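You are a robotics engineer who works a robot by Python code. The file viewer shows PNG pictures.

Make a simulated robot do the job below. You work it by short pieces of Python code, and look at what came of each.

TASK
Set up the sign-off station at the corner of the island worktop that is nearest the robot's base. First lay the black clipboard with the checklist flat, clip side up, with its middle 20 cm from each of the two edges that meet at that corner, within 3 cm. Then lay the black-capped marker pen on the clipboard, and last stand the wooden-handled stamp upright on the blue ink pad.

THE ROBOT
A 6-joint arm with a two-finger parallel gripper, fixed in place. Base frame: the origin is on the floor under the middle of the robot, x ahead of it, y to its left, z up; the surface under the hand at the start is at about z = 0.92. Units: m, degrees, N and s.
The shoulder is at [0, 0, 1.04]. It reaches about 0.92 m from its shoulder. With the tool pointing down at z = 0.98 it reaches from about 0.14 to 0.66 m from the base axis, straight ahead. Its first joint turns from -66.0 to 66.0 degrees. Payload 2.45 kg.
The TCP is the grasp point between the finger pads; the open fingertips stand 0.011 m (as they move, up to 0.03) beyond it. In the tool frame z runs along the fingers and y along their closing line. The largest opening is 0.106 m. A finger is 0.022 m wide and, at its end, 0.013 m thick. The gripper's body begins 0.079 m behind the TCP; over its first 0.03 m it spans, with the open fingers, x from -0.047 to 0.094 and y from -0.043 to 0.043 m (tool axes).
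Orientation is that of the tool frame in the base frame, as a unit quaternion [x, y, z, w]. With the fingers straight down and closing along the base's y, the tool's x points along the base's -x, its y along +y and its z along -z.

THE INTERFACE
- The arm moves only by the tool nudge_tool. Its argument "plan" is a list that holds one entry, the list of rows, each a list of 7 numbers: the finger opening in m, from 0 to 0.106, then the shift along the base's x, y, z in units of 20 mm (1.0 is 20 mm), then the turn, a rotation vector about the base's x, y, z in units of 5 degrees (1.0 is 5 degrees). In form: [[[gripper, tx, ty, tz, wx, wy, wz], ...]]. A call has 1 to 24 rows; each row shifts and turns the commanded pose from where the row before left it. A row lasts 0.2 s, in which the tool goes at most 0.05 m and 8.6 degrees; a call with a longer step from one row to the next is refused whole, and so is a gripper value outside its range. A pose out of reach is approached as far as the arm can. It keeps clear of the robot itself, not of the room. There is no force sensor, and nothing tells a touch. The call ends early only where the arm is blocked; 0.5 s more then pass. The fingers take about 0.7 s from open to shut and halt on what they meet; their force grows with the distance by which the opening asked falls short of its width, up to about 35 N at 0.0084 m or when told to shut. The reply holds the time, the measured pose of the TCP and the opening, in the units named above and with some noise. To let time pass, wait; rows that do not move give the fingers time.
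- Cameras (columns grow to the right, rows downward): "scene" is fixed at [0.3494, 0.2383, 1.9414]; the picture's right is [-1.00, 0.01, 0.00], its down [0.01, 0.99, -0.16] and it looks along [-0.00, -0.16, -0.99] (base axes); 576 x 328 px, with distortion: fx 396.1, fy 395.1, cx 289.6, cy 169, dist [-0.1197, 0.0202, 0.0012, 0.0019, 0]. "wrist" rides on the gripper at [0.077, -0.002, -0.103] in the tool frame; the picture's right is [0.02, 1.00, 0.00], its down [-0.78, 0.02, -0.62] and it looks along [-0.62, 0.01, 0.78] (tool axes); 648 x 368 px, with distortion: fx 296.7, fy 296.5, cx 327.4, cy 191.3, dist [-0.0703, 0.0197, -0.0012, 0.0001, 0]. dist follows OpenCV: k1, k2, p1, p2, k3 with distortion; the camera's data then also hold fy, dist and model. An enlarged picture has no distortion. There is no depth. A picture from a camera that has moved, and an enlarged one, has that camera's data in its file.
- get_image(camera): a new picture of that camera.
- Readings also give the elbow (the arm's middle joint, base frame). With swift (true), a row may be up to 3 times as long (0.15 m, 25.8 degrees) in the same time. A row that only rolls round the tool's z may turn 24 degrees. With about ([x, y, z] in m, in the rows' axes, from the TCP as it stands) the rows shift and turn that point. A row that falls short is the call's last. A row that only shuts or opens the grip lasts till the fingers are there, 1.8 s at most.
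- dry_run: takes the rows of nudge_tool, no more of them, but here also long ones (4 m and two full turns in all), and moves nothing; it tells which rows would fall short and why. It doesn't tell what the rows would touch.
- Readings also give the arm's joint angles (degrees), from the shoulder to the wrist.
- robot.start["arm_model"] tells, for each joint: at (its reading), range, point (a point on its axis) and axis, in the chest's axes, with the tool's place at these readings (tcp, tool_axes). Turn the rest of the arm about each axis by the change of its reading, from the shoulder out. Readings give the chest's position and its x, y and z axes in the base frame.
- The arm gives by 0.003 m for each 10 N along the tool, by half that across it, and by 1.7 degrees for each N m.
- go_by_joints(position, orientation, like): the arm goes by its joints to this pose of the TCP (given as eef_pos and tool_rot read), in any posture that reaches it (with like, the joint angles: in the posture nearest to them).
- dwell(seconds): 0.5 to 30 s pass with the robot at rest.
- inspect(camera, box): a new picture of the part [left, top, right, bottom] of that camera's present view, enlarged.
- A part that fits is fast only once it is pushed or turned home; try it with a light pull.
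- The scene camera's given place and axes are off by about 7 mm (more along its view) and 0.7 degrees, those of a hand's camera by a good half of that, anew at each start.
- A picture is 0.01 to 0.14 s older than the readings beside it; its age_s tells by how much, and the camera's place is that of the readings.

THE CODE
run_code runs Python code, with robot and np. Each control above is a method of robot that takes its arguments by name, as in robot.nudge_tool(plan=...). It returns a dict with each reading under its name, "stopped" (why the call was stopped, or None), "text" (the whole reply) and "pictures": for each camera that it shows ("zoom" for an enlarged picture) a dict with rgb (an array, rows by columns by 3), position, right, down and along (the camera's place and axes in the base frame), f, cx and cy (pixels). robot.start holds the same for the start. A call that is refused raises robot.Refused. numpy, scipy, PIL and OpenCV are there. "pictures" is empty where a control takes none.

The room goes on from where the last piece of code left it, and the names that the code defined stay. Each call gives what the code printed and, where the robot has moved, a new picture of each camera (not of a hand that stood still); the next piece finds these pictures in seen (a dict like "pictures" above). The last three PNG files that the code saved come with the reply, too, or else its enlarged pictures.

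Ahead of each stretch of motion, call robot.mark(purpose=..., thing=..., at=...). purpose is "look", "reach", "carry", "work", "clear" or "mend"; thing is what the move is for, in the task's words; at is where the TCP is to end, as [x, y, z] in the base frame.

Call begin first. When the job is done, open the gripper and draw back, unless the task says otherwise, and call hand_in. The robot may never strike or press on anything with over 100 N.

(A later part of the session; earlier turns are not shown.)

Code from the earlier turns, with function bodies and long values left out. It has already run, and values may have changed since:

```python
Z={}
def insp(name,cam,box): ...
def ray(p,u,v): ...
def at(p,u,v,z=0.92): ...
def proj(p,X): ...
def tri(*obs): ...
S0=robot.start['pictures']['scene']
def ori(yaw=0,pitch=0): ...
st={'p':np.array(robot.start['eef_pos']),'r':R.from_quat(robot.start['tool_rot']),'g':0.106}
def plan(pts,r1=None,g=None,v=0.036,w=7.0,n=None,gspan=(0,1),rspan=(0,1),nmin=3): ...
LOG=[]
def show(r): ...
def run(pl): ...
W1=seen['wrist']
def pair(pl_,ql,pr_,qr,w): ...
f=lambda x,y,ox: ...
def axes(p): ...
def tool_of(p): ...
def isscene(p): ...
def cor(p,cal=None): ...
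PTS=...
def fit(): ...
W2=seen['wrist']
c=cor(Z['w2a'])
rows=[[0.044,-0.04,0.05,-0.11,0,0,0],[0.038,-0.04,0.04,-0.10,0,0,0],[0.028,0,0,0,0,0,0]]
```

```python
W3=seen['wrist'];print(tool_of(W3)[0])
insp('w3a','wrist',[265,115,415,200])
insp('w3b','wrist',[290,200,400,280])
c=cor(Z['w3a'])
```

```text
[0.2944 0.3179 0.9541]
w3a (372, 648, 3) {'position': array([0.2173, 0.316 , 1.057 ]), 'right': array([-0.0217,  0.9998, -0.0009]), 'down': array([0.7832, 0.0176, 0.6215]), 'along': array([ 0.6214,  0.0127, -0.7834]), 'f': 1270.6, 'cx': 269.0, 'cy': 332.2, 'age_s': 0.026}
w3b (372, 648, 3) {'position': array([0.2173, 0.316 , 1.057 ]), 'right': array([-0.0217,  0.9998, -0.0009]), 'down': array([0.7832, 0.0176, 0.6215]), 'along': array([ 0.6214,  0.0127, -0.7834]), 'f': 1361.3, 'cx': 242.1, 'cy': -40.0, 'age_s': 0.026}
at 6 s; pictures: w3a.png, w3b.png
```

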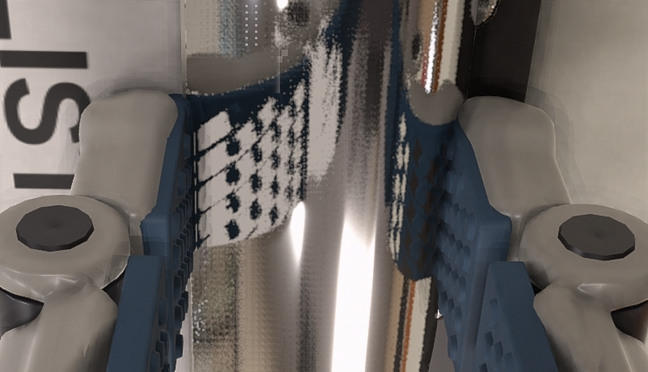

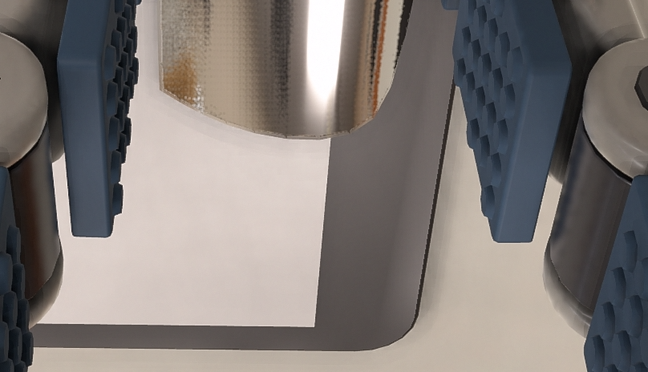

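```python
c=cor(Z['w3b']);print('pfy',at(c,314,326,.9206),'cff',at(c,161,90,.9219))
c=cor(Z['w2b']);print('pfy',at(c,317,312,.9206),'cff',at(c,164,72,.9219))
zt=0.917
c=cor(Z['clip']);corner=at(c,433,322,zt);e1=at(c,0,323,zt);e2=at(cor(Z['cb1']),520,0,zt)
print(corner,e1,e2,at(cor(S0),1062/3-.3,0,zt))
c=cor(W2);print('edge by wrist',at(c,648-2,70,zt),at(c,475,338,zt))
c=cor(W1);print('edge by wrist',at(c,583,2,zt),at(c,427,330,zt))
print('board',at(cor(Z['cb1']),52,62,.92),at(cor(Z['cb1']),511,61,.92),at(cor(Z['clip']),124,150,.92),at(cor(Z['clip']),419,150,.92))
```

```text
pfy [0.4018 0.3266 0.9206] cff [0.3457 0.3018 0.9219]
pfy [0.3997 0.325  0.9206] cff [0.3438 0.3003 0.9219]
[0.1727 0.4699 0.917 ] [0.5019 0.47   0.917 ] [ 0.1727 -0.0102  0.917 ] [ 0.1719 -0.4233  0.917 ]
edge by wrist [0.2475 0.4663 0.917 ] [0.5305 0.4772 0.917 ]
edge by wrist [0.2213 0.4688 0.917 ] [0.6198 0.4693 0.917 ]
board [0.4085 0.0213 0.92  ] [0.1787 0.0218 0.92  ] [0.4079 0.3423 0.92  ] [0.1797 0.3429 0.92  ]
at 6 s; pictures: none, as the robot has not moved
```

```python
st['p']=np.array([0.2944,0.3179,0.950])
tgt=st['p']+[0.077,0.086,0.001]
robot.mark(purpose='carry',thing='black clipboard with the checklist',at=list(tgt))
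r=run(plan([tgt],n=10))
```

```text
{'t': 8.1, 'eef_pos': [0.3664, 0.4029, 0.9544], 'tool_rot': [0.0, 1.0, -0.001, -0.004], 'opening': 0.03, 'joint angles': [-47.6, 35.7, 0.0, 113.2, 0.2, 90.3, 47.6], 'stopped': None}
at 8 s; pictures: scene, wrist
```

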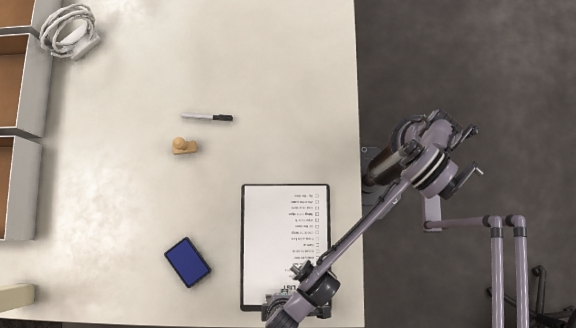

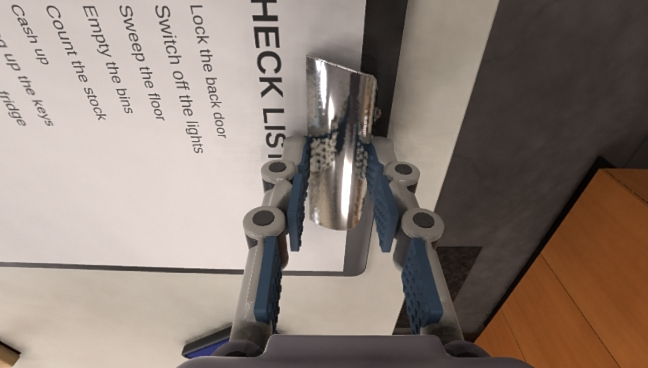

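```python
W4=seen['wrist'];print(tool_of(W4)[0])
insp('cb4','scene',[230,175,380,328])
c=cor(W4);print('pfy',at(c,343,271,.9206),'edge',at(c,478,2,zt),at(c,393,330,zt))
c=cor(Z['pen']);
pa=at(c,180,73,.9225);pb=at(c,418,90,.9225);print(pa,pb,np.degrees(np.arctan2(*(pa-pb)[[1,0]])))
```

```text
[0.3685 0.4034 0.9526]
cb4 (326, 576, 3) {'position': array([0.3494, 0.2383, 1.9414]), 'right': array([-1.    ,  0.0087,  0.    ]), 'down': array([ 0.0086,  0.9866, -0.1631]), 'along': array([-0.0014, -0.1631, -0.9866]), 'f': 822.4, 'cx': 255.3, 'cy': -12.5, 'age_s': 0.126}
pfy [0.4732 0.4117 0.9206] edge [0.2957 0.4598 0.917 ] [0.5753 0.4677 0.917 ]
[ 0.6476 -0.0773  0.9225] [ 0.5088 -0.0663  0.9225] -4.515938642434216
at 8 s; pictures: cb4.png
```

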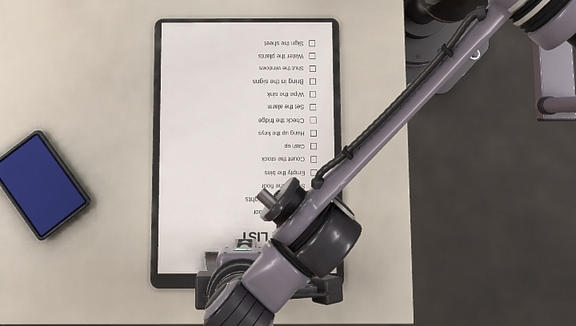

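```python
c=cor(Z['cb4'])
a=at(c,155,18,.92);b=at(c,339,18,.92);d=at(c,150,288,.92);m=(b+d)/2
print(a,b,d,m,'edges',at(c,408,150,zt),at(c,100,324,zt))
```

```text
[0.482  0.1082 0.92  ] [0.2535 0.1091 0.92  ] [0.4826 0.4288 0.92  ] [0.3681 0.269  0.92  ] edges [0.1729 0.2702 0.917 ] [0.5411 0.4697 0.917 ]
at 8 s; pictures: none, as the robot has not moved
```

```python
robot.mark(purpose='clear',thing='black clipboard with the checklist',at=[0.372,0.40,0.99])
st['p']=np.array([0.3705,0.4035,0.951]);st['g']=0.046
pl=plan([[0.373,0.402,0.985],[0.41,0.32,1.05],[0.54,0.02,1.06],[0.576,-0.066,1.015],[0.579,-0.072,0.985]],ori(-4.5),g=0.046,v=0.044,rspan=(0.15,0.85))
rows=[[0.046,0,0,0,0,0,0]]+pl[0]
print(len(rows),max(np.linalg.norm(q[1:4])*0.02 for q in rows),robot.dry_run(plan=[rows])['text'])
```

```text
20 0.043219480507676315 every row is in reach
at 8 s; pictures: scene, wrist
```

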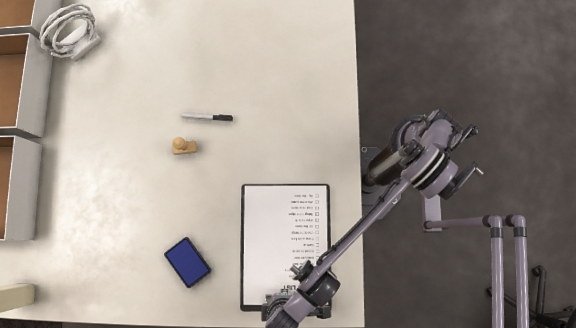

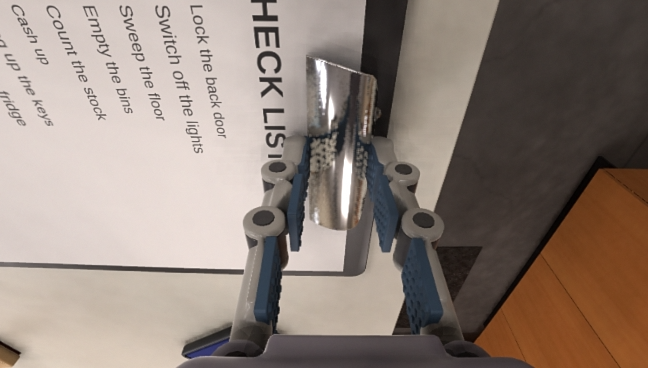

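```python
robot.mark(purpose='clear',thing='black clipboard with the checklist',at=[0.3705,0.4035,0.951])
r=robot.nudge_tool(plan=[[rows[0]]]);show(r)
robot.mark(purpose='reach',thing='black-capped marker pen',at=[0.579,-0.072,0.948])
r=run(pl)
```

```text
{'t': 8.7, 'eef_pos': [0.3675, 0.4041, 0.9528], 'tool_rot': [0.0, 1.0, -0.001, -0.004], 'opening': 0.0455, 'joint angles': [-47.6, 35.9, 0.0, 113.3, 0.2, 90.4, 47.6], 'stopped': None}
{'t': 12.8, 'eef_pos': [0.5773, -0.0705, 0.9857], 'tool_rot': [0.04, 0.999, -0.001, -0.003], 'opening': 0.0455, 'joint angles': [7.1, 40.2, 0.0, 103.5, -0.1, 90.3, -2.6], 'stopped': None}
at 13 s; pictures: scene, wrist
```

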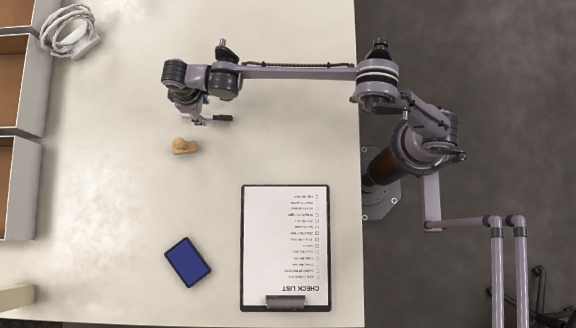

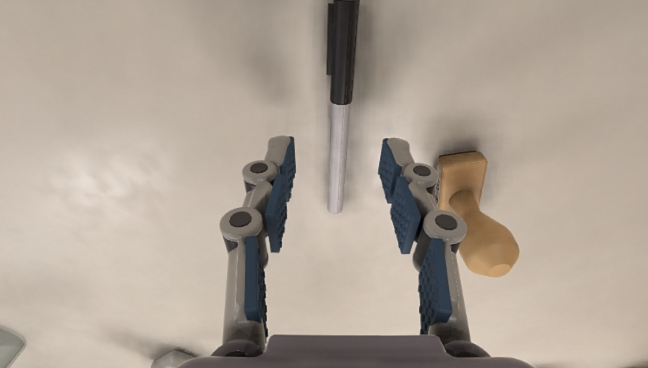

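```python
W5=seen['wrist'];print(tool_of(W5)[0])
insp('w5p','wrist',[270,85,410,225])
insp('w5s','wrist',[410,135,550,290])
```

```text
[ 0.5771 -0.0717  0.9846]
w5p (372, 648, 3) {'position': array([ 0.5004, -0.0678,  1.0878]), 'right': array([0.0564, 0.9984, 0.0009]), 'down': array([ 0.7845, -0.0448,  0.6185]), 'along': array([ 0.6176, -0.0342, -0.7858]), 'f': 779.0, 'cx': 290.2, 'cy': 282.8, 'age_s': 0.051}
w5s (372, 648, 3) {'position': array([ 0.5004, -0.0678,  1.0878]), 'right': array([0.0564, 0.9984, 0.0009]), 'down': array([ 0.7845, -0.0448,  0.6185]), 'along': array([ 0.6176, -0.0342, -0.7858]), 'f': 683.2, 'cx': -39.3, 'cy': 134.1, 'age_s': 0.051}
at 13 s; pictures: w5p.png, w5s.png
```

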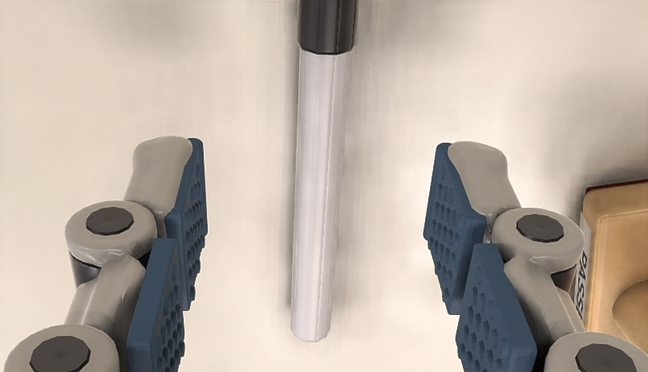

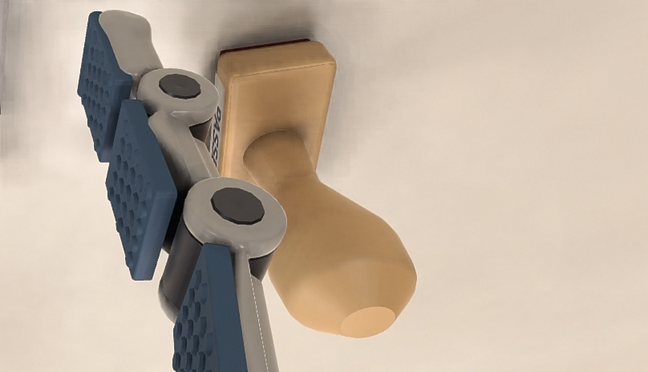

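```python
PTS['tail'].append(('w5p',310,331));PTS['stop'].append(('w5s',368,322))
PTS['srub1']=[('w0pen',362,204),('w5s',219,51)]
PTS['srub2']=[('w0pen',407,202),('w5s',308,39),('w1c',259,257)]
D=fit()
c=cor(Z['w5p'])
a=at(c,299,52,.9228);b=at(c,351,52,.9228);print(a,b,(a+b)/2)
a=at(c,291,328,.9228);b=at(c,330,328,.9228);print(a,b,(a+b)/2)
for nm,ql,qr in(('near',(202,142),(438,146)),('far',(208,232),(423,236))):
    A,B=pair(c,ql,c,qr,0.0455);print(nm,A,B,(A+B)/2-tool_of(W5)[0])
```

```text
cost 9.247124152997493 w [-0.2701 -0.0554  0.0765] [-0.005  -0.0031 -0.0078] s [-0.1798 -0.3046 -0.317 ] [-0.0038 -0.0017  0.0104] ext [ 0.0244 -0.0005]
pfy [0.3989 0.3252 0.9207]
pfn [0.3987 0.0275 0.9206]
cff [0.3432 0.3006 0.9223]
cfn [0.2434 0.3005 0.9223]
riv [0.2718 0.3361 0.9181]
tail [ 0.6468 -0.0756  0.9218]
cap [ 0.509  -0.0646  0.9222]
stop [0.6299 0.0137 0.9959]
pad1 [0.5593 0.3311 0.9269]
pad2 [0.6107 0.3682 0.9269]
riv2 [0.3154 0.3356 0.9201]
srub1 [ 0.6045 -0.0015  0.917 ]
srub2 [0.6022 0.0241 0.9166]
[ 0.5612 -0.0742  0.9228] [ 0.5619 -0.0626  0.9228] [ 0.5615 -0.0684  0.9228]
[ 0.6439 -0.0808  0.9228] [ 0.6446 -0.0695  0.9228] [ 0.6443 -0.0751  0.9228]
near [ 0.5641 -0.0935  0.9573] [ 0.5668 -0.0482  0.9588] [-0.0116  0.0008 -0.0265]
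far [ 0.5861 -0.0952  0.9559] [ 0.5886 -0.0499  0.9577] [ 0.0103 -0.0008 -0.0278]
at 13 s; pictures: none, as the robot has not moved
```

```python
st['p']=tool_of(W5)[0].copy()
robot.mark(purpose='reach',thing='black-capped marker pen',at=[0.578,-0.070,0.9475])
pl=plan([[0.578,-0.070,0.9475]],g=0.03,n=4)
r=run((pl[0]+[[0.003,0,0,0,0,0,0]],pl[1],pl[2],0.003))
```

```text
{'t': 14.7, 'eef_pos': [0.578, -0.0694, 0.9492], 'tool_rot': [0.039, 0.999, 0.0, -0.001], 'opening': 0.013, 'joint angles': [6.8, 42.4, 0.0, 109.3, 0.0, 90.0, -2.4], 'stopped': None}
at 15 s; pictures: scene, wrist
```

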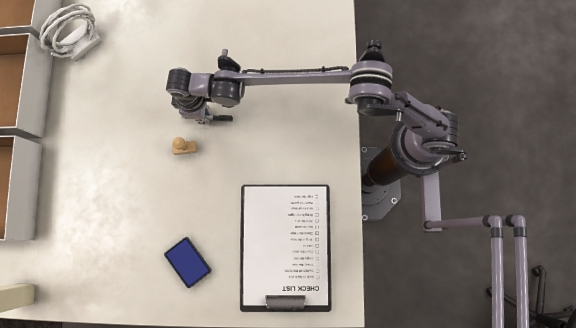

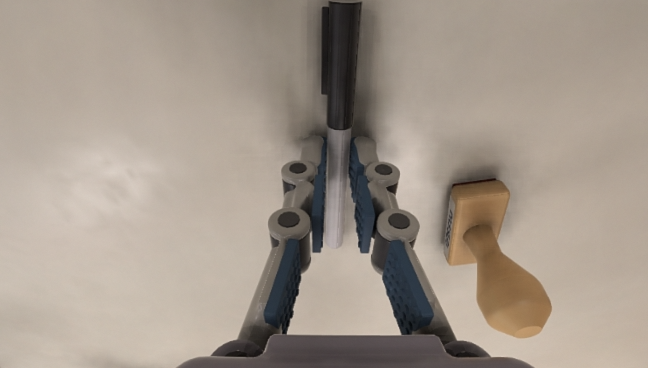

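```python
W6=seen['wrist'];print(tool_of(W6)[0])
insp('w6p','wrist',[280,100,400,200])
insp('w6s','wrist',[420,165,570,345])
```

```text
[ 0.5785 -0.0689  0.9496]
w6p (372, 648, 3) {'position': array([ 0.5014, -0.0649,  1.0525]), 'right': array([ 0.0567,  0.9984, -0.0003]), 'down': array([ 0.782 , -0.0441,  0.6218]), 'along': array([ 0.6207, -0.0354, -0.7832]), 'f': 1092.6, 'cx': 277.0, 'cy': 339.7, 'age_s': 0.025}
w6s (372, 648, 3) {'position': array([ 0.5014, -0.0649,  1.0525]), 'right': array([ 0.0567,  0.9984, -0.0003]), 'down': array([ 0.782 , -0.0441,  0.6218]), 'along': array([ 0.6207, -0.0354, -0.7832]), 'f': 581.2, 'cx': -18.4, 'cy': 53.1, 'age_s': 0.025}
at 15 s; pictures: w6p.png, w6s.png
```

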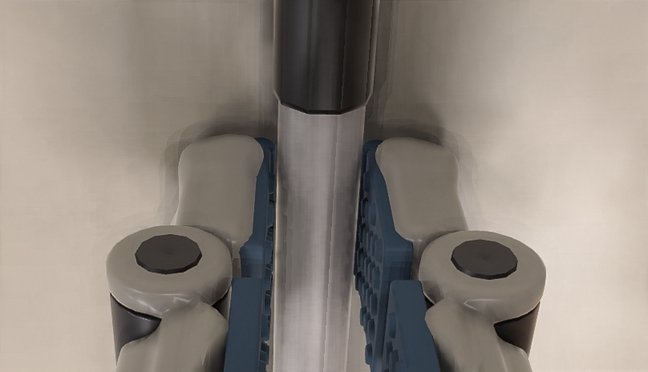

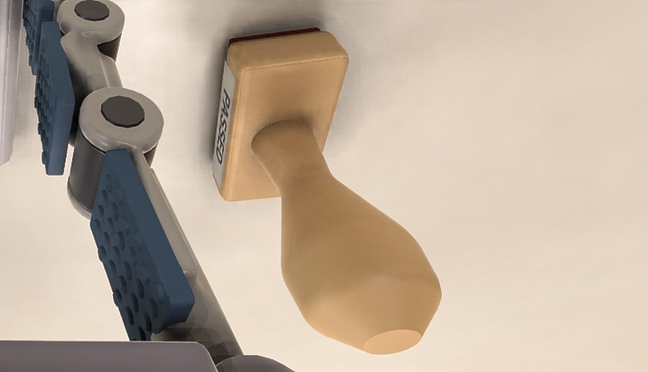

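```python
c=cor(Z['w6p']);c5=cor(Z['w5p'])
print(tri((c,278,103),(c5,299,52)),tri((c,366,105),(c5,351,52)))
t,Rt=tool_of(W6)
o,d=ray(c,270,140);s=(t[0]-0.011-o[0])/d[0];print('tip',o+s*d)
o,d=ray(c,367,144);s=(t[0]-0.011+0.001-o[0])/d[0];print('tip',o+s*d)
PTS['stop'].append(('w6s',393,342));PTS['srub1'].append(('w6s',229,40));PTS['srub2'].append(('w6s',319,27))
D=fit()
```

```text
(array([ 0.5649, -0.0739,  0.9137]), [0.00040493153533280947, 0.00040493153533284286]) (array([ 0.5635, -0.0618,  0.9187]), [0.0005252899877017934, 0.0005252899877017782])
tip [ 0.5675 -0.0748  0.9199]
tip [ 0.5685 -0.0613  0.9207]
cost 11.947308394246257 w [-0.2537 -0.0535  0.0839] [-0.005  -0.003  -0.0078] s [-0.1942 -0.3479 -0.3008] [-0.0029 -0.0018  0.0108] ext [ 0.0244 -0.0005]
pfy [0.3988 0.3252 0.9207]
pfn [0.3986 0.0276 0.9206]
cff [0.3431 0.3006 0.9223]
cfn [0.2434 0.3005 0.9223]
riv [0.2718 0.3361 0.9181]
tail [ 0.6467 -0.0755  0.9217]
cap [ 0.5089 -0.0646  0.9221]
stop [0.6295 0.0137 0.9962]
pad1 [0.5592 0.331  0.9269]
pad2 [0.6107 0.3682 0.9269]
riv2 [0.3154 0.3356 0.9202]
srub1 [ 0.604  -0.0017  0.918 ]
srub2 [0.6019 0.0244 0.9168]
at 15 s; pictures: none, as the robot has not moved
```

```python
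st['p']=np.array([0.578,-0.0695,0.9478])
robot.mark(purpose='carry',thing='black-capped marker pen',at=[0.369,0.255,0.954])
pl=plan([[0.573,-0.069,0.982],[0.50,-0.01,1.035],[0.395,0.20,1.02],[0.371,0.251,0.982],[0.369,0.255,0.9545]],ori(0),v=0.036,rspan=(0.15,0.85))
print(len(pl[0]))
r=run(pl)
```

```text
18
{'t': 18.6, 'eef_pos': [0.368, 0.2541, 0.9541], 'tool_rot': [-0.001, 1.0, 0.0, -0.001], 'opening': 0.0035, 'joint angles': [-34.6, 19.7, 0.0, 122.4, 0.1, 90.2, 34.4], 'stopped': None}
at 19 s; pictures: scene, wrist
```

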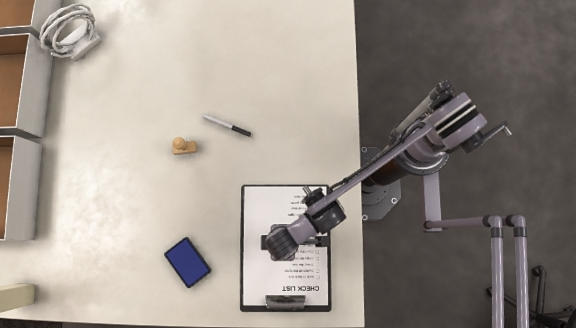

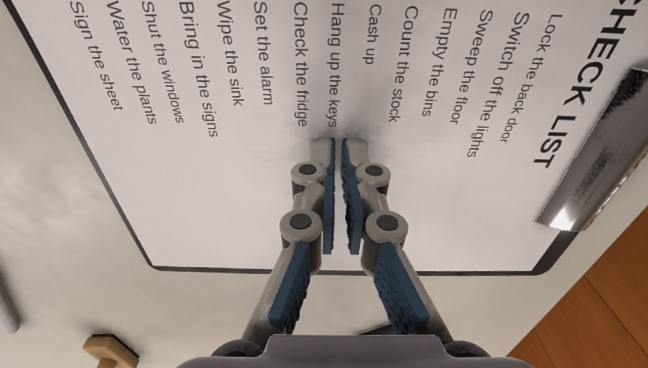

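```python
W7=seen['wrist'];print(tool_of(W7)[0])
insp('pen7','scene',[160,100,270,165])
insp('w7t','wrist',[290,110,390,180])
insp('w7c','wrist',[0,240,200,368])
```

```text
[0.3692 0.2538 0.9534]
pen7 (326, 576, 3) {'position': array([0.3494, 0.2383, 1.9414]), 'right': array([-1.    ,  0.0087,  0.    ]), 'down': array([ 0.0086,  0.9866, -0.1631]), 'along': array([-0.0014, -0.1631, -0.9866]), 'f': 1944.4, 'cx': 660.4, 'cy': 346.2, 'age_s': 0.063}
w7t (372, 648, 3) {'position': array([0.2926, 0.2516, 1.0567]), 'right': array([-0.0239,  0.9997, -0.0002]), 'down': array([0.7863, 0.0189, 0.6175]), 'along': array([ 0.6173,  0.0145, -0.7865]), 'f': 1562.7, 'cx': 256.8, 'cy': 431.7, 'age_s': 0.039}
w7c (372, 648, 3) {'position': array([0.2926, 0.2516, 1.0567]), 'right': array([-0.0239,  0.9997, -0.0002]), 'down': array([0.7863, 0.0189, 0.6175]), 'along': array([ 0.6173,  0.0145, -0.7865]), 'f': 787.8, 'cx': 942.5, 'cy': -131.7, 'age_s': 0.039}
at 19 s; pictures: pen7.png, w7t.png, w7c.png
```

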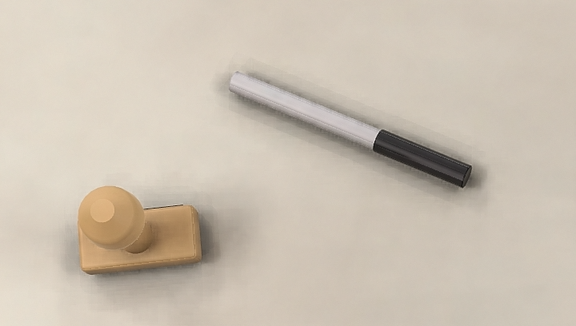

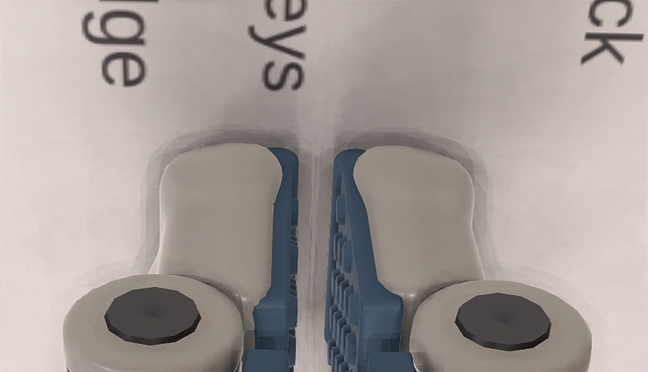

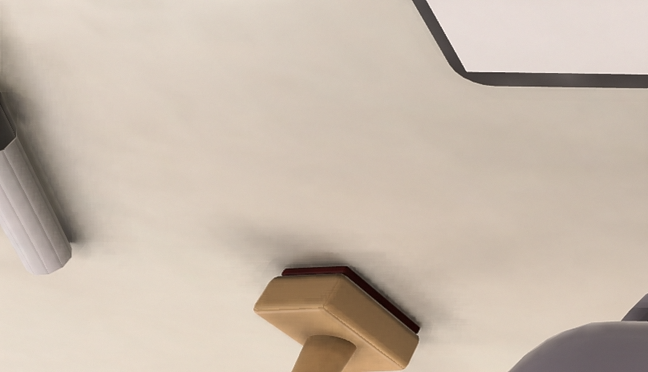

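```python
PTS['srub1'].append(('w7c',285,268));PTS['srub2'].append(('w7c',346,265))
PTS['srub3']=[('w7c',421,326),('w1c',303,296)]
PTS['tail2']=[('w7c',51,257),('pen7',232,81)]
D=fit()
c=cor(Z['pen7'])
pa=at(c,232,81,.922);pb=at(c,467,176,.922);pj=at(c,376,140,.922);print(pa,pb,pj,(pa+pb)/2,np.degrees(np.arctan2(*(pa-pb)[[1,0]])))
t,Rt=tool_of(W7);c=cor(Z['w7t'])
o,d=ray(c,292,150);s=(t[0]-0.011-o[0])/d[0];print('tip',o+s*d)
```

```text
cost 19.50975875963446 w [-0.2785 -0.0844  0.0277] [-0.0049 -0.0031 -0.0077] s [-0.1149 -0.3075 -0.2458] [-0.0035 -0.0005  0.0108] ext [ 0.0244 -0.0005]
pfy [0.3989 0.3251 0.9206]
pfn [0.3988 0.0274 0.9206]
cff [0.3433 0.3005 0.9221]
cfn [0.2435 0.3005 0.9221]
riv [0.2719 0.3361 0.9178]
tail [ 0.6464 -0.0755  0.9222]
cap [ 0.5089 -0.0646  0.9225]
stop [0.6293 0.0136 0.9962]
pad1 [0.5592 0.3307 0.9268]
pad2 [0.6107 0.3678 0.9268]
riv2 [0.3155 0.3356 0.92  ]
srub1 [ 0.6038 -0.0019  0.9181]
srub2 [0.601  0.0236 0.9177]
srub3 [0.6747 0.0194 0.9102]
tail2 [ 0.5857 -0.075   0.9229]
[ 0.587  -0.0744  0.922 ] [ 0.4598 -0.0212  0.922 ] [ 0.5088 -0.0412  0.922 ] [ 0.5234 -0.0478  0.922 ] -22.684842358052677
tip [0.3582 0.2514 0.9251]
at 19 s; pictures: none, as the robot has not moved
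```

```python
del PTS['srub3']
st['p']=np.array([0.3692,0.2540,0.9540])
robot.mark(purpose='mend',thing='black-capped marker pen',at=[0.5234,-0.0478,0.945])
pl=plan([[0.385,0.222,0.995],[0.47,0.05,1.02],[0.518,-0.038,0.992],[0.5234,-0.0478,0.968]],ori(-22.7),g=0.036,v=0.042,gspan=(0.05,1),rspan=(0.1,0.85))
print(len(pl[0]))
r=run(pl)
```

```text
13
{'t': 21.6, 'eef_pos': [0.5223, -0.0469, 0.9666], 'tool_rot': [0.193, 0.981, 0.003, -0.003], 'opening': 0.0362, 'joint angles': [5.4, 30.9, 0.0, 113.4, 0.3, 90.2, 17.0], 'stopped': None}
at 22 s; pictures: scene, wrist
```

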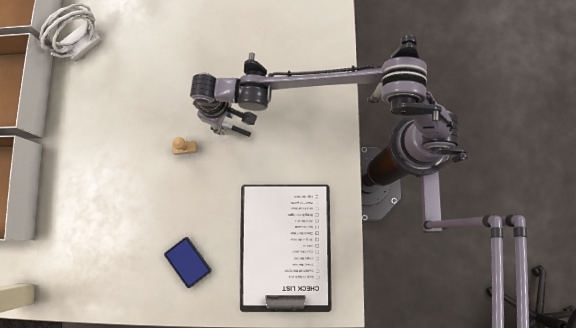

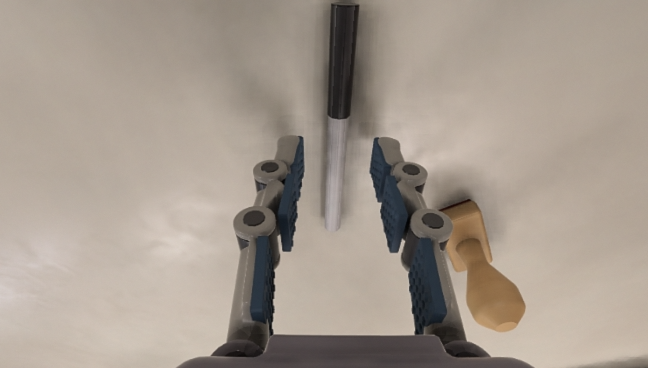

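```python
W8=seen['wrist'];print(tool_of(W8)[0])
insp('w8p','wrist',[270,100,410,240])
insp('w8c','wrist',[290,0,400,125])
```

```text
[ 0.5229 -0.0474  0.9668]
w8p (372, 648, 3) {'position': array([ 0.4512, -0.0204,  1.0701]), 'right': array([0.3582, 0.9336, 0.0013]), 'down': array([ 0.734 , -0.2825,  0.6175]), 'along': array([ 0.5769, -0.2202, -0.7865]), 'f': 780.4, 'cx': 290.1, 'cy': 242.8, 'age_s': 0.049}
w8c (372, 648, 3) {'position': array([ 0.4512, -0.0204,  1.0701]), 'right': array([0.3582, 0.9336, 0.0013]), 'down': array([ 0.734 , -0.2825,  0.6175]), 'along': array([ 0.5769, -0.2202, -0.7865]), 'f': 846.7, 'cx': 272.0, 'cy': 561.8, 'age_s': 0.049}
at 22 s; pictures: w8p.png, w8c.png
```

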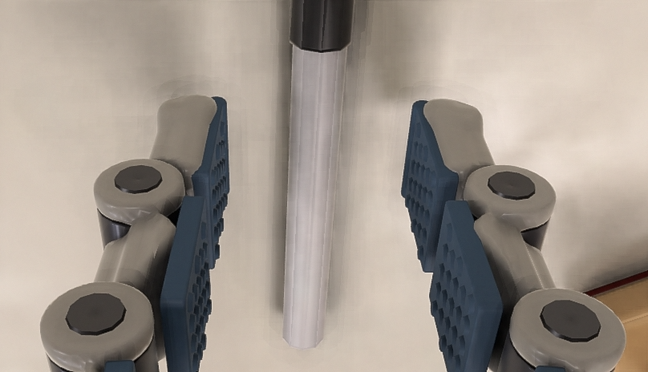

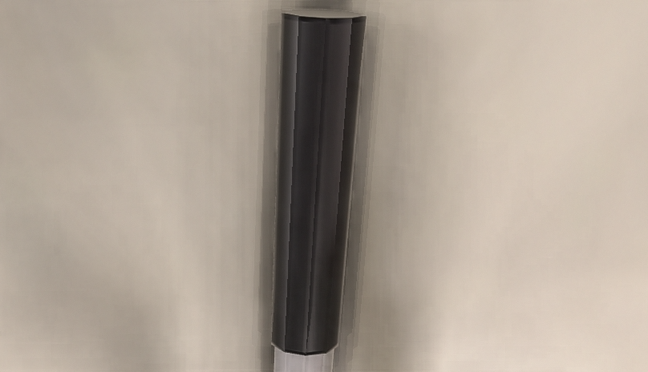

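```python
c=cor(Z['w8p']);c2=cor(Z['w8c']);t,Rt=tool_of(W8)
for z in(.920,.9225,.925):
    a=at(c,291,45,z);b=at(c,347,47,z);e=at(c,302,338,z);k=at(c2,324,15,z)
    print(z,'joint',Rt.T@((a+b)/2-t),np.linalg.norm(a-b),'tail',Rt.T@(e-t),'cap',Rt.T@(k-t),np.linalg.norm(e-k),np.linalg.norm(at(c2,282,13,z)-at(c2,366,16,z)))
print(tri((c,302,338),(cor(Z['w7c']),51,257)),tri((c2,324,15),(cor(Z['pen7']),467,176)))
for nm,ql,qr in(('near',(226,99),(413,102)),('far',(230,190),(401,195))):
    o,a=ray(c,*ql);o,b=ray(c,*qr);s=np.linalg.lstsq(np.c_[-a,b],Rt[:,1]*0.0362,rcond=None)[0]
    print(nm,Rt.T@((o+a*s[0]+o+b*s[1])/2-t))
```

```text
0.92 joint [0.0142 0.0003 0.0469] 0.011791996950544188 tail [-0.0726 -0.0007  0.0465] cap [0.0687 0.0011 0.0471] 0.14131995963548133 0.01293372039525674
0.9225 joint [0.0153 0.0001 0.0444] 0.011600883467218956 tail [-0.0701 -0.0008  0.044 ] cap [0.0689 0.001  0.0446] 0.13902957999388244 0.012724102943059326
0.925 joint [0.0164 0.     0.0419] 0.011409769983893666 tail [-0.0675 -0.0009  0.0416] cap [0.0692 0.0008 0.0421] 0.13673920035228337 0.012514485490861926
(array([ 0.5854, -0.0744,  0.9235]), [0.0008195096296328017, 0.000819509629632911]) (array([ 0.4592, -0.0204,  0.9252]), [0.00019266872322269222, 0.00019266872322263652])
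near [ 0.0115 -0.      0.028 ]
far [-0.0105  0.0001  0.0284]
at 22 s; pictures: none, as the robot has not moved
```

```python
st['p']=tool_of(W8)[0].copy()
robot.mark(purpose='mend',thing='black-capped marker pen',at=[0.5235,-0.0478,0.945])
r=run(plan([[0.5233,-0.0478,0.9438]],g=0.024,n=4))
```

```text
{'t': 22.6, 'eef_pos': [0.5229, -0.0498, 0.9498], 'tool_rot': [0.197, 0.98, 0.0, -0.002], 'opening': 0.0235, 'joint angles': [5.4, 32.5, 0.0, 116.3, 0.1, 90.1, 17.4], 'stopped': None}
at 23 s; pictures: scene, wrist
```

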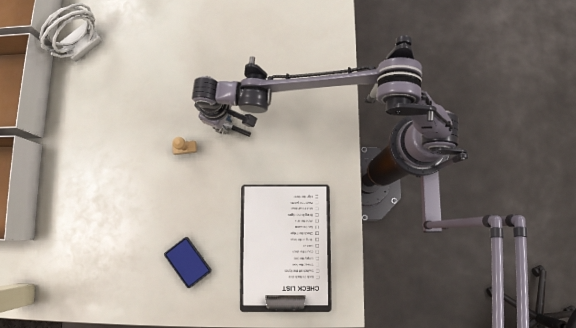

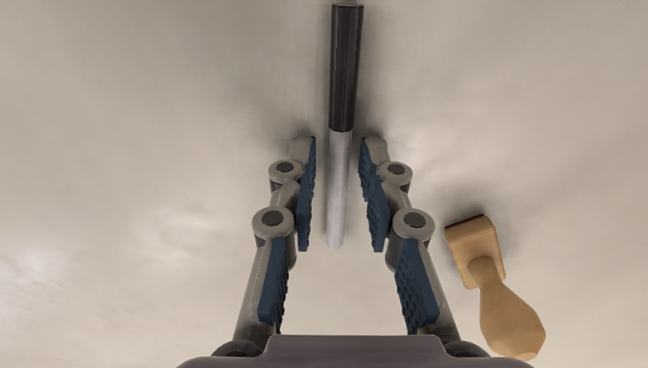

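```python
robot.mark(purpose='mend',thing='black-capped marker pen',at=[0.5235,-0.0478,0.950])
rows=[[0.024,0,0,0.29,0,0,0],[0.0075,0,0,0,0,0,0]]
r=run((rows,st['p']+[0,0,0.0058],st['r'],0.0075))
```

```text
{'t': 23.7, 'eef_pos': [0.5229, -0.0494, 0.9513], 'tool_rot': [0.197, 0.98, 0.0, -0.001], 'opening': 0.0131, 'joint angles': [5.3, 32.2, 0.0, 116.2, 0.0, 90.1, 17.5], 'stopped': None}
at 24 s; pictures: scene, wrist
```

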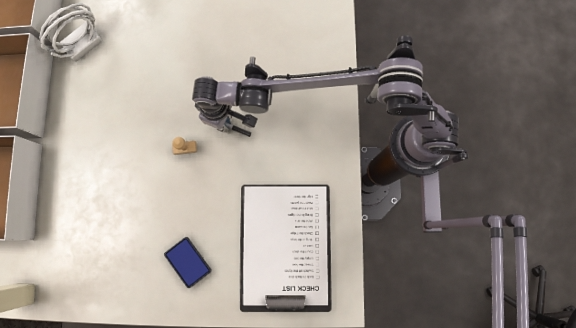

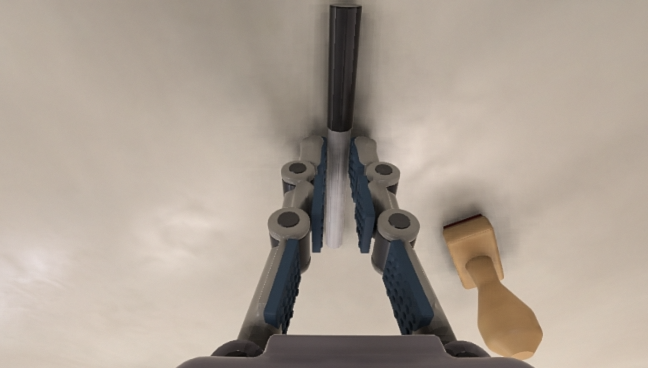

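```python
W9=seen['wrist'];print(tool_of(W9)[0],tool_of(LOG[-2]['pictures']['wrist'])[0] if LOG[-2]['pictures'] else None)
insp('w9p','wrist',[280,100,400,200])
insp('w9q','wrist',[280,180,400,270])
insp('s9','scene',[195,100,265,145])
```

```text
[ 0.5242 -0.0481  0.9505] None
w9p (372, 648, 3) {'position': array([ 0.4525, -0.0199,  1.0535]), 'right': array([ 0.3687,  0.9295, -0.0014]), 'down': array([ 0.7293, -0.2883,  0.6204]), 'along': array([ 0.5763, -0.2298, -0.7842]), 'f': 1092.6, 'cx': 277.0, 'cy': 339.7, 'age_s': 0.04}
w9q (372, 648, 3) {'position': array([ 0.4525, -0.0199,  1.0535]), 'right': array([ 0.3687,  0.9295, -0.0014]), 'down': array([ 0.7293, -0.2883,  0.6204]), 'along': array([ 0.5763, -0.2298, -0.7842]), 'f': 1214.0, 'cx': 271.8, 'cy': 46.3, 'age_s': 0.04}
s9 (326, 576, 3) {'position': array([0.3494, 0.2383, 1.9414]), 'right': array([-1.    ,  0.0087,  0.    ]), 'down': array([ 0.0086,  0.9866, -0.1631]), 'along': array([-0.0014, -0.1631, -0.9866]), 'f': 2813.3, 'cx': 715.7, 'cy': 497.7, 'age_s': 0.064}
at 24 s; pictures: w9p.png, w9q.png, s9.png
```

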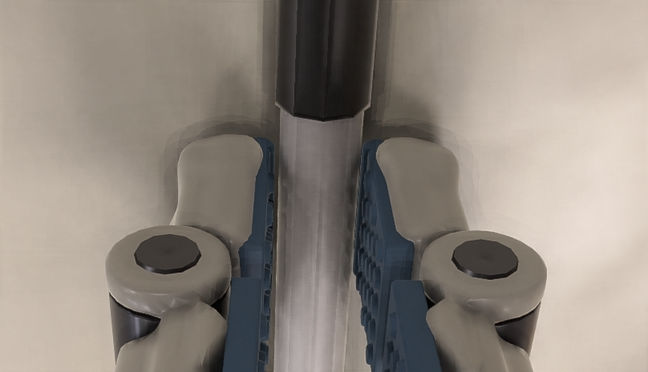

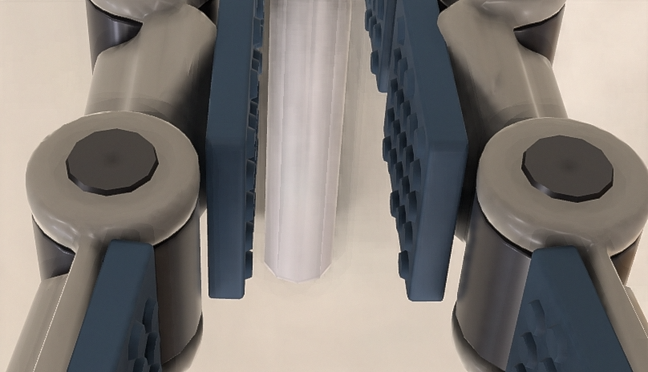

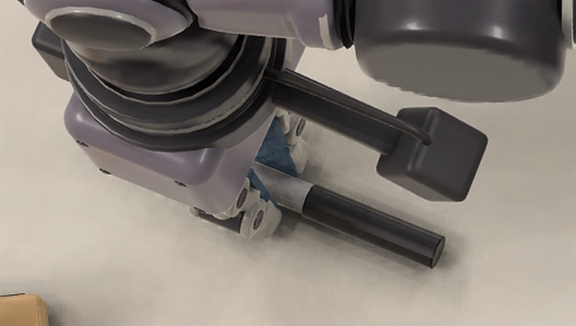

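```python
robot.mark(purpose='carry',thing='black-capped marker pen',at=[0.369,0.255,0.955])
r=run(plan([st['p']+[-0.002,0.004,0.016]],n=3))
insp('w10p','wrist',[280,100,400,200])
```

```text
{'t': 24.7, 'eef_pos': [0.5224, -0.0443, 0.9674], 'tool_rot': [0.197, 0.98, -0.001, -0.001], 'opening': 0.0131, 'joint angles': [4.9, 30.7, 0.0, 113.4, 0.0, 90.1, 17.9], 'stopped': None}
w10p (372, 648, 3) {'position': array([ 0.451 , -0.0162,  1.07  ]), 'right': array([ 0.3673,  0.93  , -0.0012]), 'down': array([ 0.7296, -0.2874,  0.6207]), 'along': array([ 0.5769, -0.2289, -0.7841]), 'f': 1092.6, 'cx': 277.0, 'cy': 339.7, 'age_s': 0.027}
at 25 s; pictures: scene, wrist, w10p.png
```

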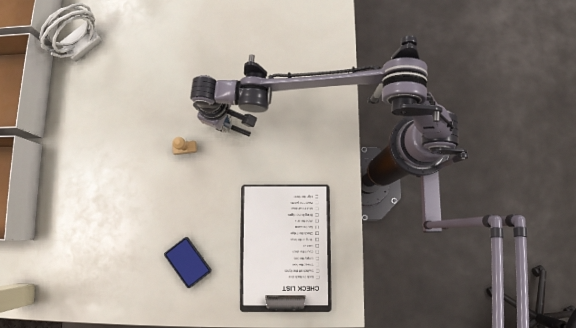

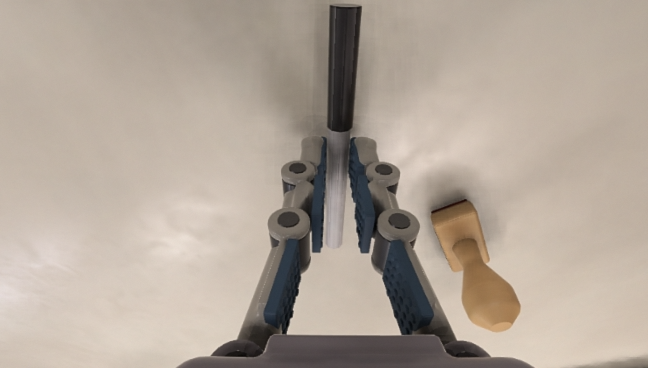

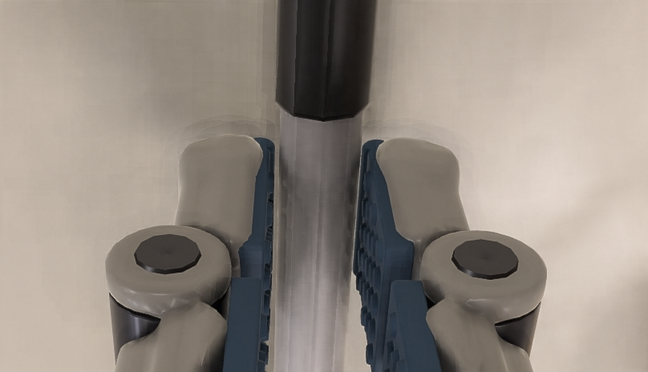

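```python
st['p']=tool_of(seen['wrist'])[0].copy();print(st['p'])
robot.mark(purpose='carry',thing='black-capped marker pen',at=[0.369,0.255,0.955])
pl=plan([[0.49,0.02,0.971],[0.39,0.215,0.970],[0.372,0.249,0.963],[0.369,0.255,0.9545]],v=0.032)
print(len(pl[0]))
r=run(pl)
```

```text
[ 0.5227 -0.0443  0.967 ]
15
{'t': 27.9, 'eef_pos': [0.3652, 0.2567, 0.9553], 'tool_rot': [0.197, 0.98, -0.001, -0.001], 'opening': 0.0131, 'joint angles': [-35.1, 19.4, 0.0, 122.3, 0.0, 90.1, 58.0], 'stopped': None}
at 28 s; pictures: scene, wrist
```

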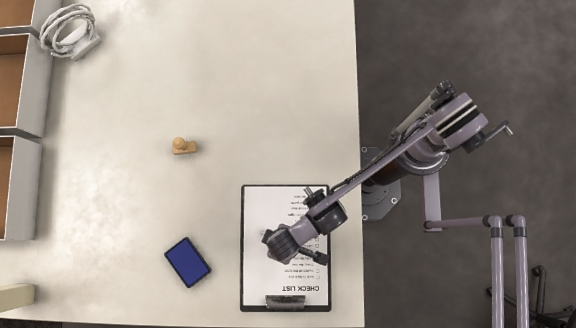

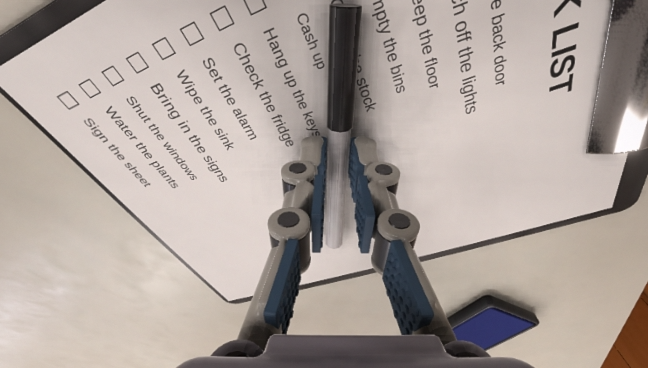

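```python
W11=seen['wrist'];print(tool_of(W11)[0])
insp('w11pad','wrist',[430,280,560,360])
c=cor(Z['pad'])
P4=[at(c,*q,z=0.927) for q in[(272,42),(385,203),(282,277),(173,121)]]
print(P4,np.mean(P4,0))
padc=np.mean(P4,0);lv=(P4[1]-P4[0]+P4[2]-P4[3])/2;print(np.linalg.norm(lv),np.degrees(np.arctan2(lv[1],lv[0])),np.linalg.norm(P4[1]-P4[2]))
c=cor(Z['pen7'])
B4=[at(c,*q,z=0.934) for q in[(80,272),(203,258),(197,205)]];print(B4,(B4[0]+B4[2])/2,np.degrees(np.arctan2(*(B4[0]-B4[1])[[1,0]])))
print('knob dia',np.linalg.norm(at(c,78,215,.985)-at(c,144,215,.985)),at(c,111,215,.985),at(c,102,211,.9962))
def rows_to(p0,r0,p1,r1,g):
    return [g]+list((np.array(p1)-p0)/0.02)+list((r1*r0.inv()).as_rotvec(degrees=True)/5)
def dry(poses):
    p0,r0=st['p'],st['r'];rows=[]
    for p1,r1 in poses:
        rows.append([float(x) for x in rows_to(p0,r0,p1,r1,0.03)]);p0,r0=np.array(p1),r1
    print(robot.dry_run(plan=[rows])['text'])
for z in(1.0,1.02,1.04):
    dry([([0.629,0.014,1.05],ori(20)),([0.629,0.014,0.995],ori(20)),([padc[0],padc[1],z],ori(-40))])
```

```text
[0.367  0.2581 0.9546]
w11pad (372, 648, 3) {'position': array([0.2954, 0.2861, 1.0577]), 'right': array([ 0.3676,  0.9299, -0.0005]), 'down': array([ 0.7303, -0.2884,  0.6192]), 'along': array([ 0.5757, -0.2279, -0.7852]), 'f': 1246.5, 'cx': -411.0, 'cy': -378.9, 'age_s': 0.039}
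[array([0.6204, 0.249 , 0.927 ]), array([0.5588, 0.331 , 0.927 ]), array([0.6106, 0.3677, 0.927 ]), array([0.6704, 0.2892, 0.927 ])] [0.6151 0.3092 0.927 ]
0.10058891649687804 127.0841439636022 0.06348259034813378
[array([0.6605, 0.0326, 0.934 ]), array([0.5963, 0.0254, 0.934 ]), array([ 0.6005, -0.0031,  0.934 ])] [0.6305 0.0147 0.934 ] 6.3878348990790945
knob dia 0.032979701976722516 [0.6306 0.014  0.985 ] [0.6318 0.0146 0.9962]
would fall short: row 3 (row 3: the arm is stretched; short by 0.052 m and 11.0 degrees; no clear posture reaches the last pose from here; it does with the tool turned by [23.0, -19.0, 0.0] degrees about the base axes)
would fall short: row 3 (row 3: the arm is stretched; short by 0.065 m and 13.0 degrees; no clear posture reaches the last pose from here; it does with the tool turned by [23.0, -19.0, 0.0] degrees about the base axes)
would fall short: row 3 (row 3: the arm is stretched; short by 0.086 m and 17.0 degrees; no clear posture reaches the last pose from here; it does with the tool turned by [23.0, -19.0, 0.0] degrees about the base axes)
at 28 s; pictures: scene, wrist, w11pad.png
```

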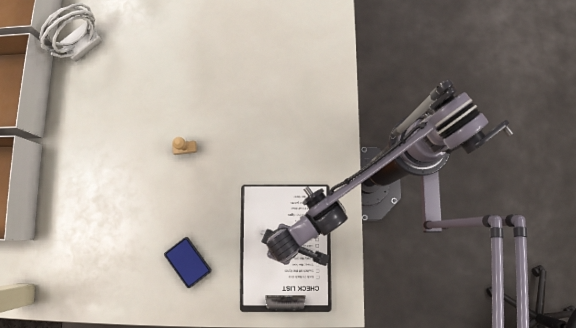

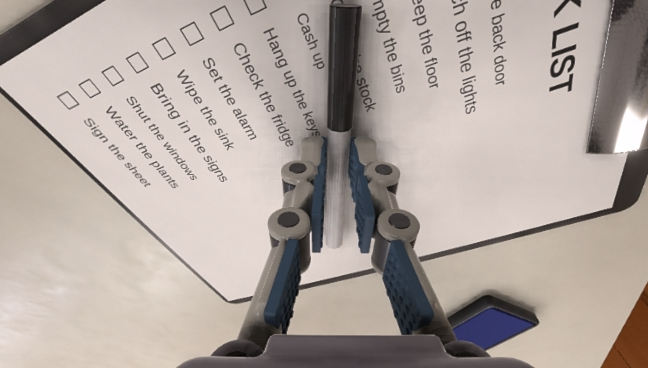

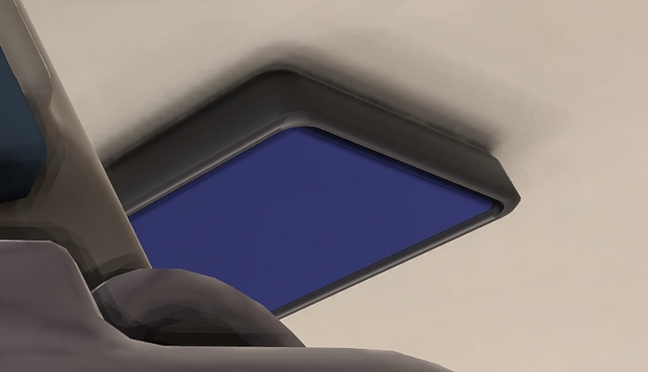

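```python
PTS['pad1'].append(('w11pad',300,126));PTS['pad2'].append(('w11pad',495,206))
D=fit()
c=cor(Z['w11pad'])
K=np.array([0.630,0.014,0.985])
def tcp_for(k,r,off=0.013): return np.array(k)-r.apply([0,0,off])
for lam in(25,32):
  for yg in(40,50):
    rg=ori(yg,-lam);rp=ori(yg-58,-lam)
    Kp=np.array([padc[0],padc[1],0.996])
    print(lam,yg,end=' ')
    dry([(tcp_for(K,rg,0.08),rg),(tcp_for(K,rg),rg),(tcp_for(K,rg)+[0,0,0.05],rg),(tcp_for(Kp,rp)+[0,0,0.04],rp),(tcp_for(Kp,rp),rp),(tcp_for(Kp,rp,0.1),rp)])
```

```text
cost 19.78644087827752 w [-0.304  -0.0326  0.0397] [-0.0051 -0.0032 -0.0073] s [-0.116  -0.342  -0.2763] [-0.0032 -0.0004  0.0112] ext [ 0.0243 -0.0008]
pfy [0.3992 0.3253 0.9204]
pfn [0.3991 0.0276 0.9203]
cff [0.3435 0.3006 0.9219]
cfn [0.2438 0.3005 0.9219]
riv [0.2722 0.3361 0.9177]
tail [ 0.647  -0.0755  0.9216]
cap [ 0.5094 -0.0645  0.922 ]
stop [0.6297 0.0138 0.9958]
pad1 [0.559  0.3302 0.9283]
pad2 [0.6103 0.3681 0.9283]
riv2 [0.3157 0.3356 0.9198]
srub1 [ 0.6042 -0.0018  0.9177]
srub2 [0.6014 0.0238 0.9172]
tail2 [ 0.5862 -0.075   0.9224]
25 40 every row is in reach
25 50 every row is in reach
32 40 every row is in reach
32 50 every row is in reach
at 28 s; pictures: scene, wrist
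```

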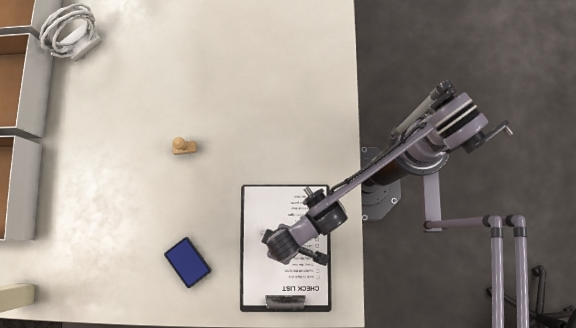

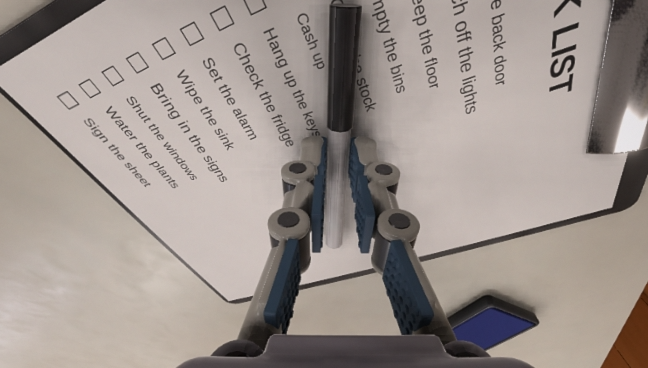

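```python
robot.mark(purpose='clear',thing='black-capped marker pen',at=[0.367,0.258,0.9535])
rows=[[0.0075,0,0,-0.06,0,0,0],[0.032,0,0,0,0,0,0]]
r=run((rows,np.array([0.3675,0.2575,0.9535]),st['r'],0.032))
```

```text
{'t': 28.6, 'eef_pos': [0.3668, 0.2579, 0.9543], 'tool_rot': [0.198, 0.98, 0.0, 0.0], 'opening': 0.0322, 'joint angles': [-35.0, 19.6, 0.0, 122.4, 0.0, 90.0, 57.8], 'stopped': None}
at 29 s; pictures: scene, wrist
```

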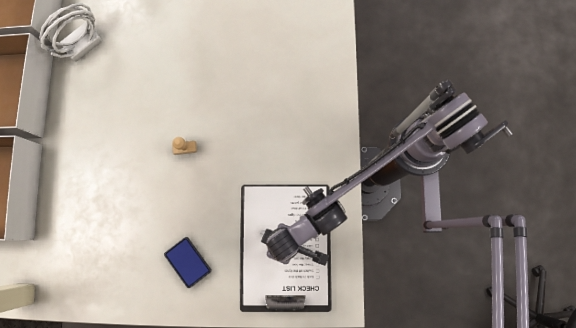

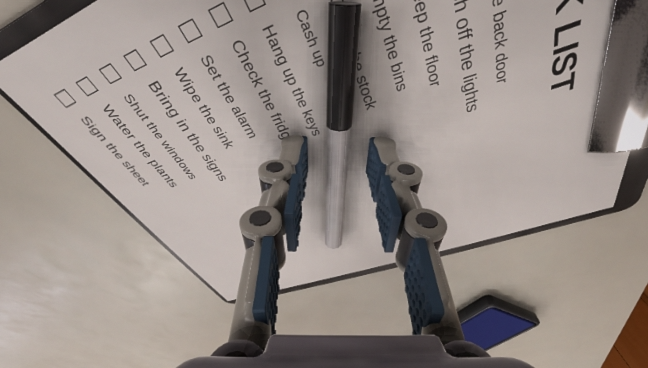

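```python
rg=ori(38,-30);rp=ori(38-59,-30)
G=tcp_for(K,rg);PG=tcp_for(K,rg,0.063)
pl=plan([[0.372,0.252,0.99],[0.43,0.16,1.045],[0.55,0.01,1.065],PG],rg,g=0.065,v=0.04,gspan=(0.12,1),rspan=(0.1,0.9))
print(G,PG,len(pl[0]),max(np.linalg.norm(q[4:])*5 for q in pl[0]))
t=robot.dry_run(plan=[pl[0]])['text'];print(t)
Kp=np.array([padc[0],padc[1],0.997])
dry([(PG,rg),(G,rg),(G+[0,0,0.05],rg),(tcp_for(Kp,rp)+[0.01,0.01,0.05],rp),(tcp_for(Kp,rp),rp),(tcp_for(Kp,rp,0.12),rp)])
if 'every row' in t:
    robot.mark(purpose='reach',thing='wooden-handled stamp',at=[float(x) for x in G])
    r=run(pl)
```

```text
[0.6249 0.01   0.9963] [ 0.6052 -0.0054  1.0396] 16 6.986416099799304
every row is in reach
every row is in reach
{'t': 32.2, 'eef_pos': [0.6028, -0.0083, 1.0398], 'tool_rot': [-0.314, 0.914, 0.085, 0.242], 'opening': 0.0653, 'joint angles': [8.6, 27.7, 0.0, 106.3, 22.7, 70.1, -50.4], 'stopped': None}
at 32 s; pictures: scene, wrist
```

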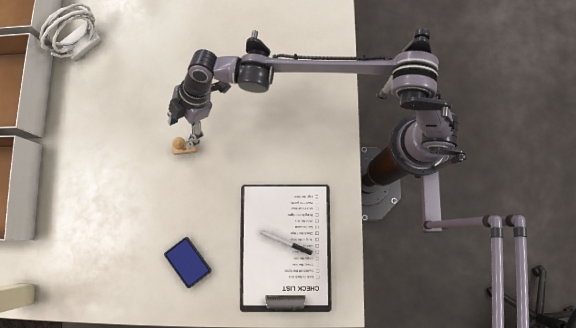

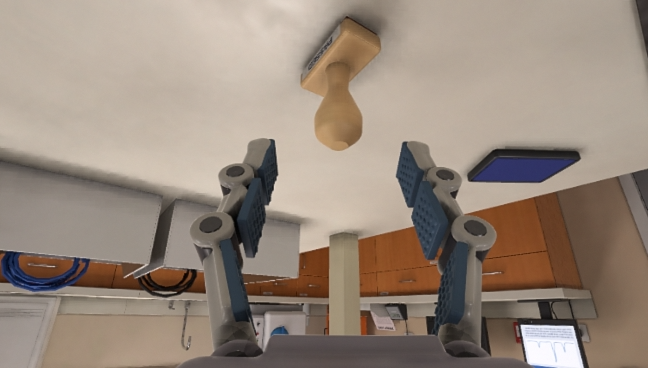

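```python
W12=seen['wrist'];print(tool_of(W12)[0])
insp('w12s','wrist',[280,5,400,160])
insp('w12pad','wrist',[455,135,595,195])
```

```text
[ 0.6049 -0.0076  1.0393]
w12s (372, 648, 3) {'position': array([ 0.5131, -0.0819,  1.0901]), 'right': array([-0.6287,  0.7777, -0.0063]), 'down': array([0.2841, 0.2373, 0.929 ]), 'along': array([ 0.7238,  0.5823, -0.3701]), 'f': 689.2, 'cx': 293.7, 'cy': 444.9, 'age_s': 0.054}
w12pad (372, 648, 3) {'position': array([ 0.5131, -0.0819,  1.0901]), 'right': array([-0.6287,  0.7777, -0.0063]), 'down': array([0.2841, 0.2373, 0.929 ]), 'along': array([ 0.7238,  0.5823, -0.3701]), 'f': 1266.2, 'cx': -551.7, 'cy': 302.6, 'age_s': 0.054}
at 32 s; pictures: w12s.png, w12pad.png
```

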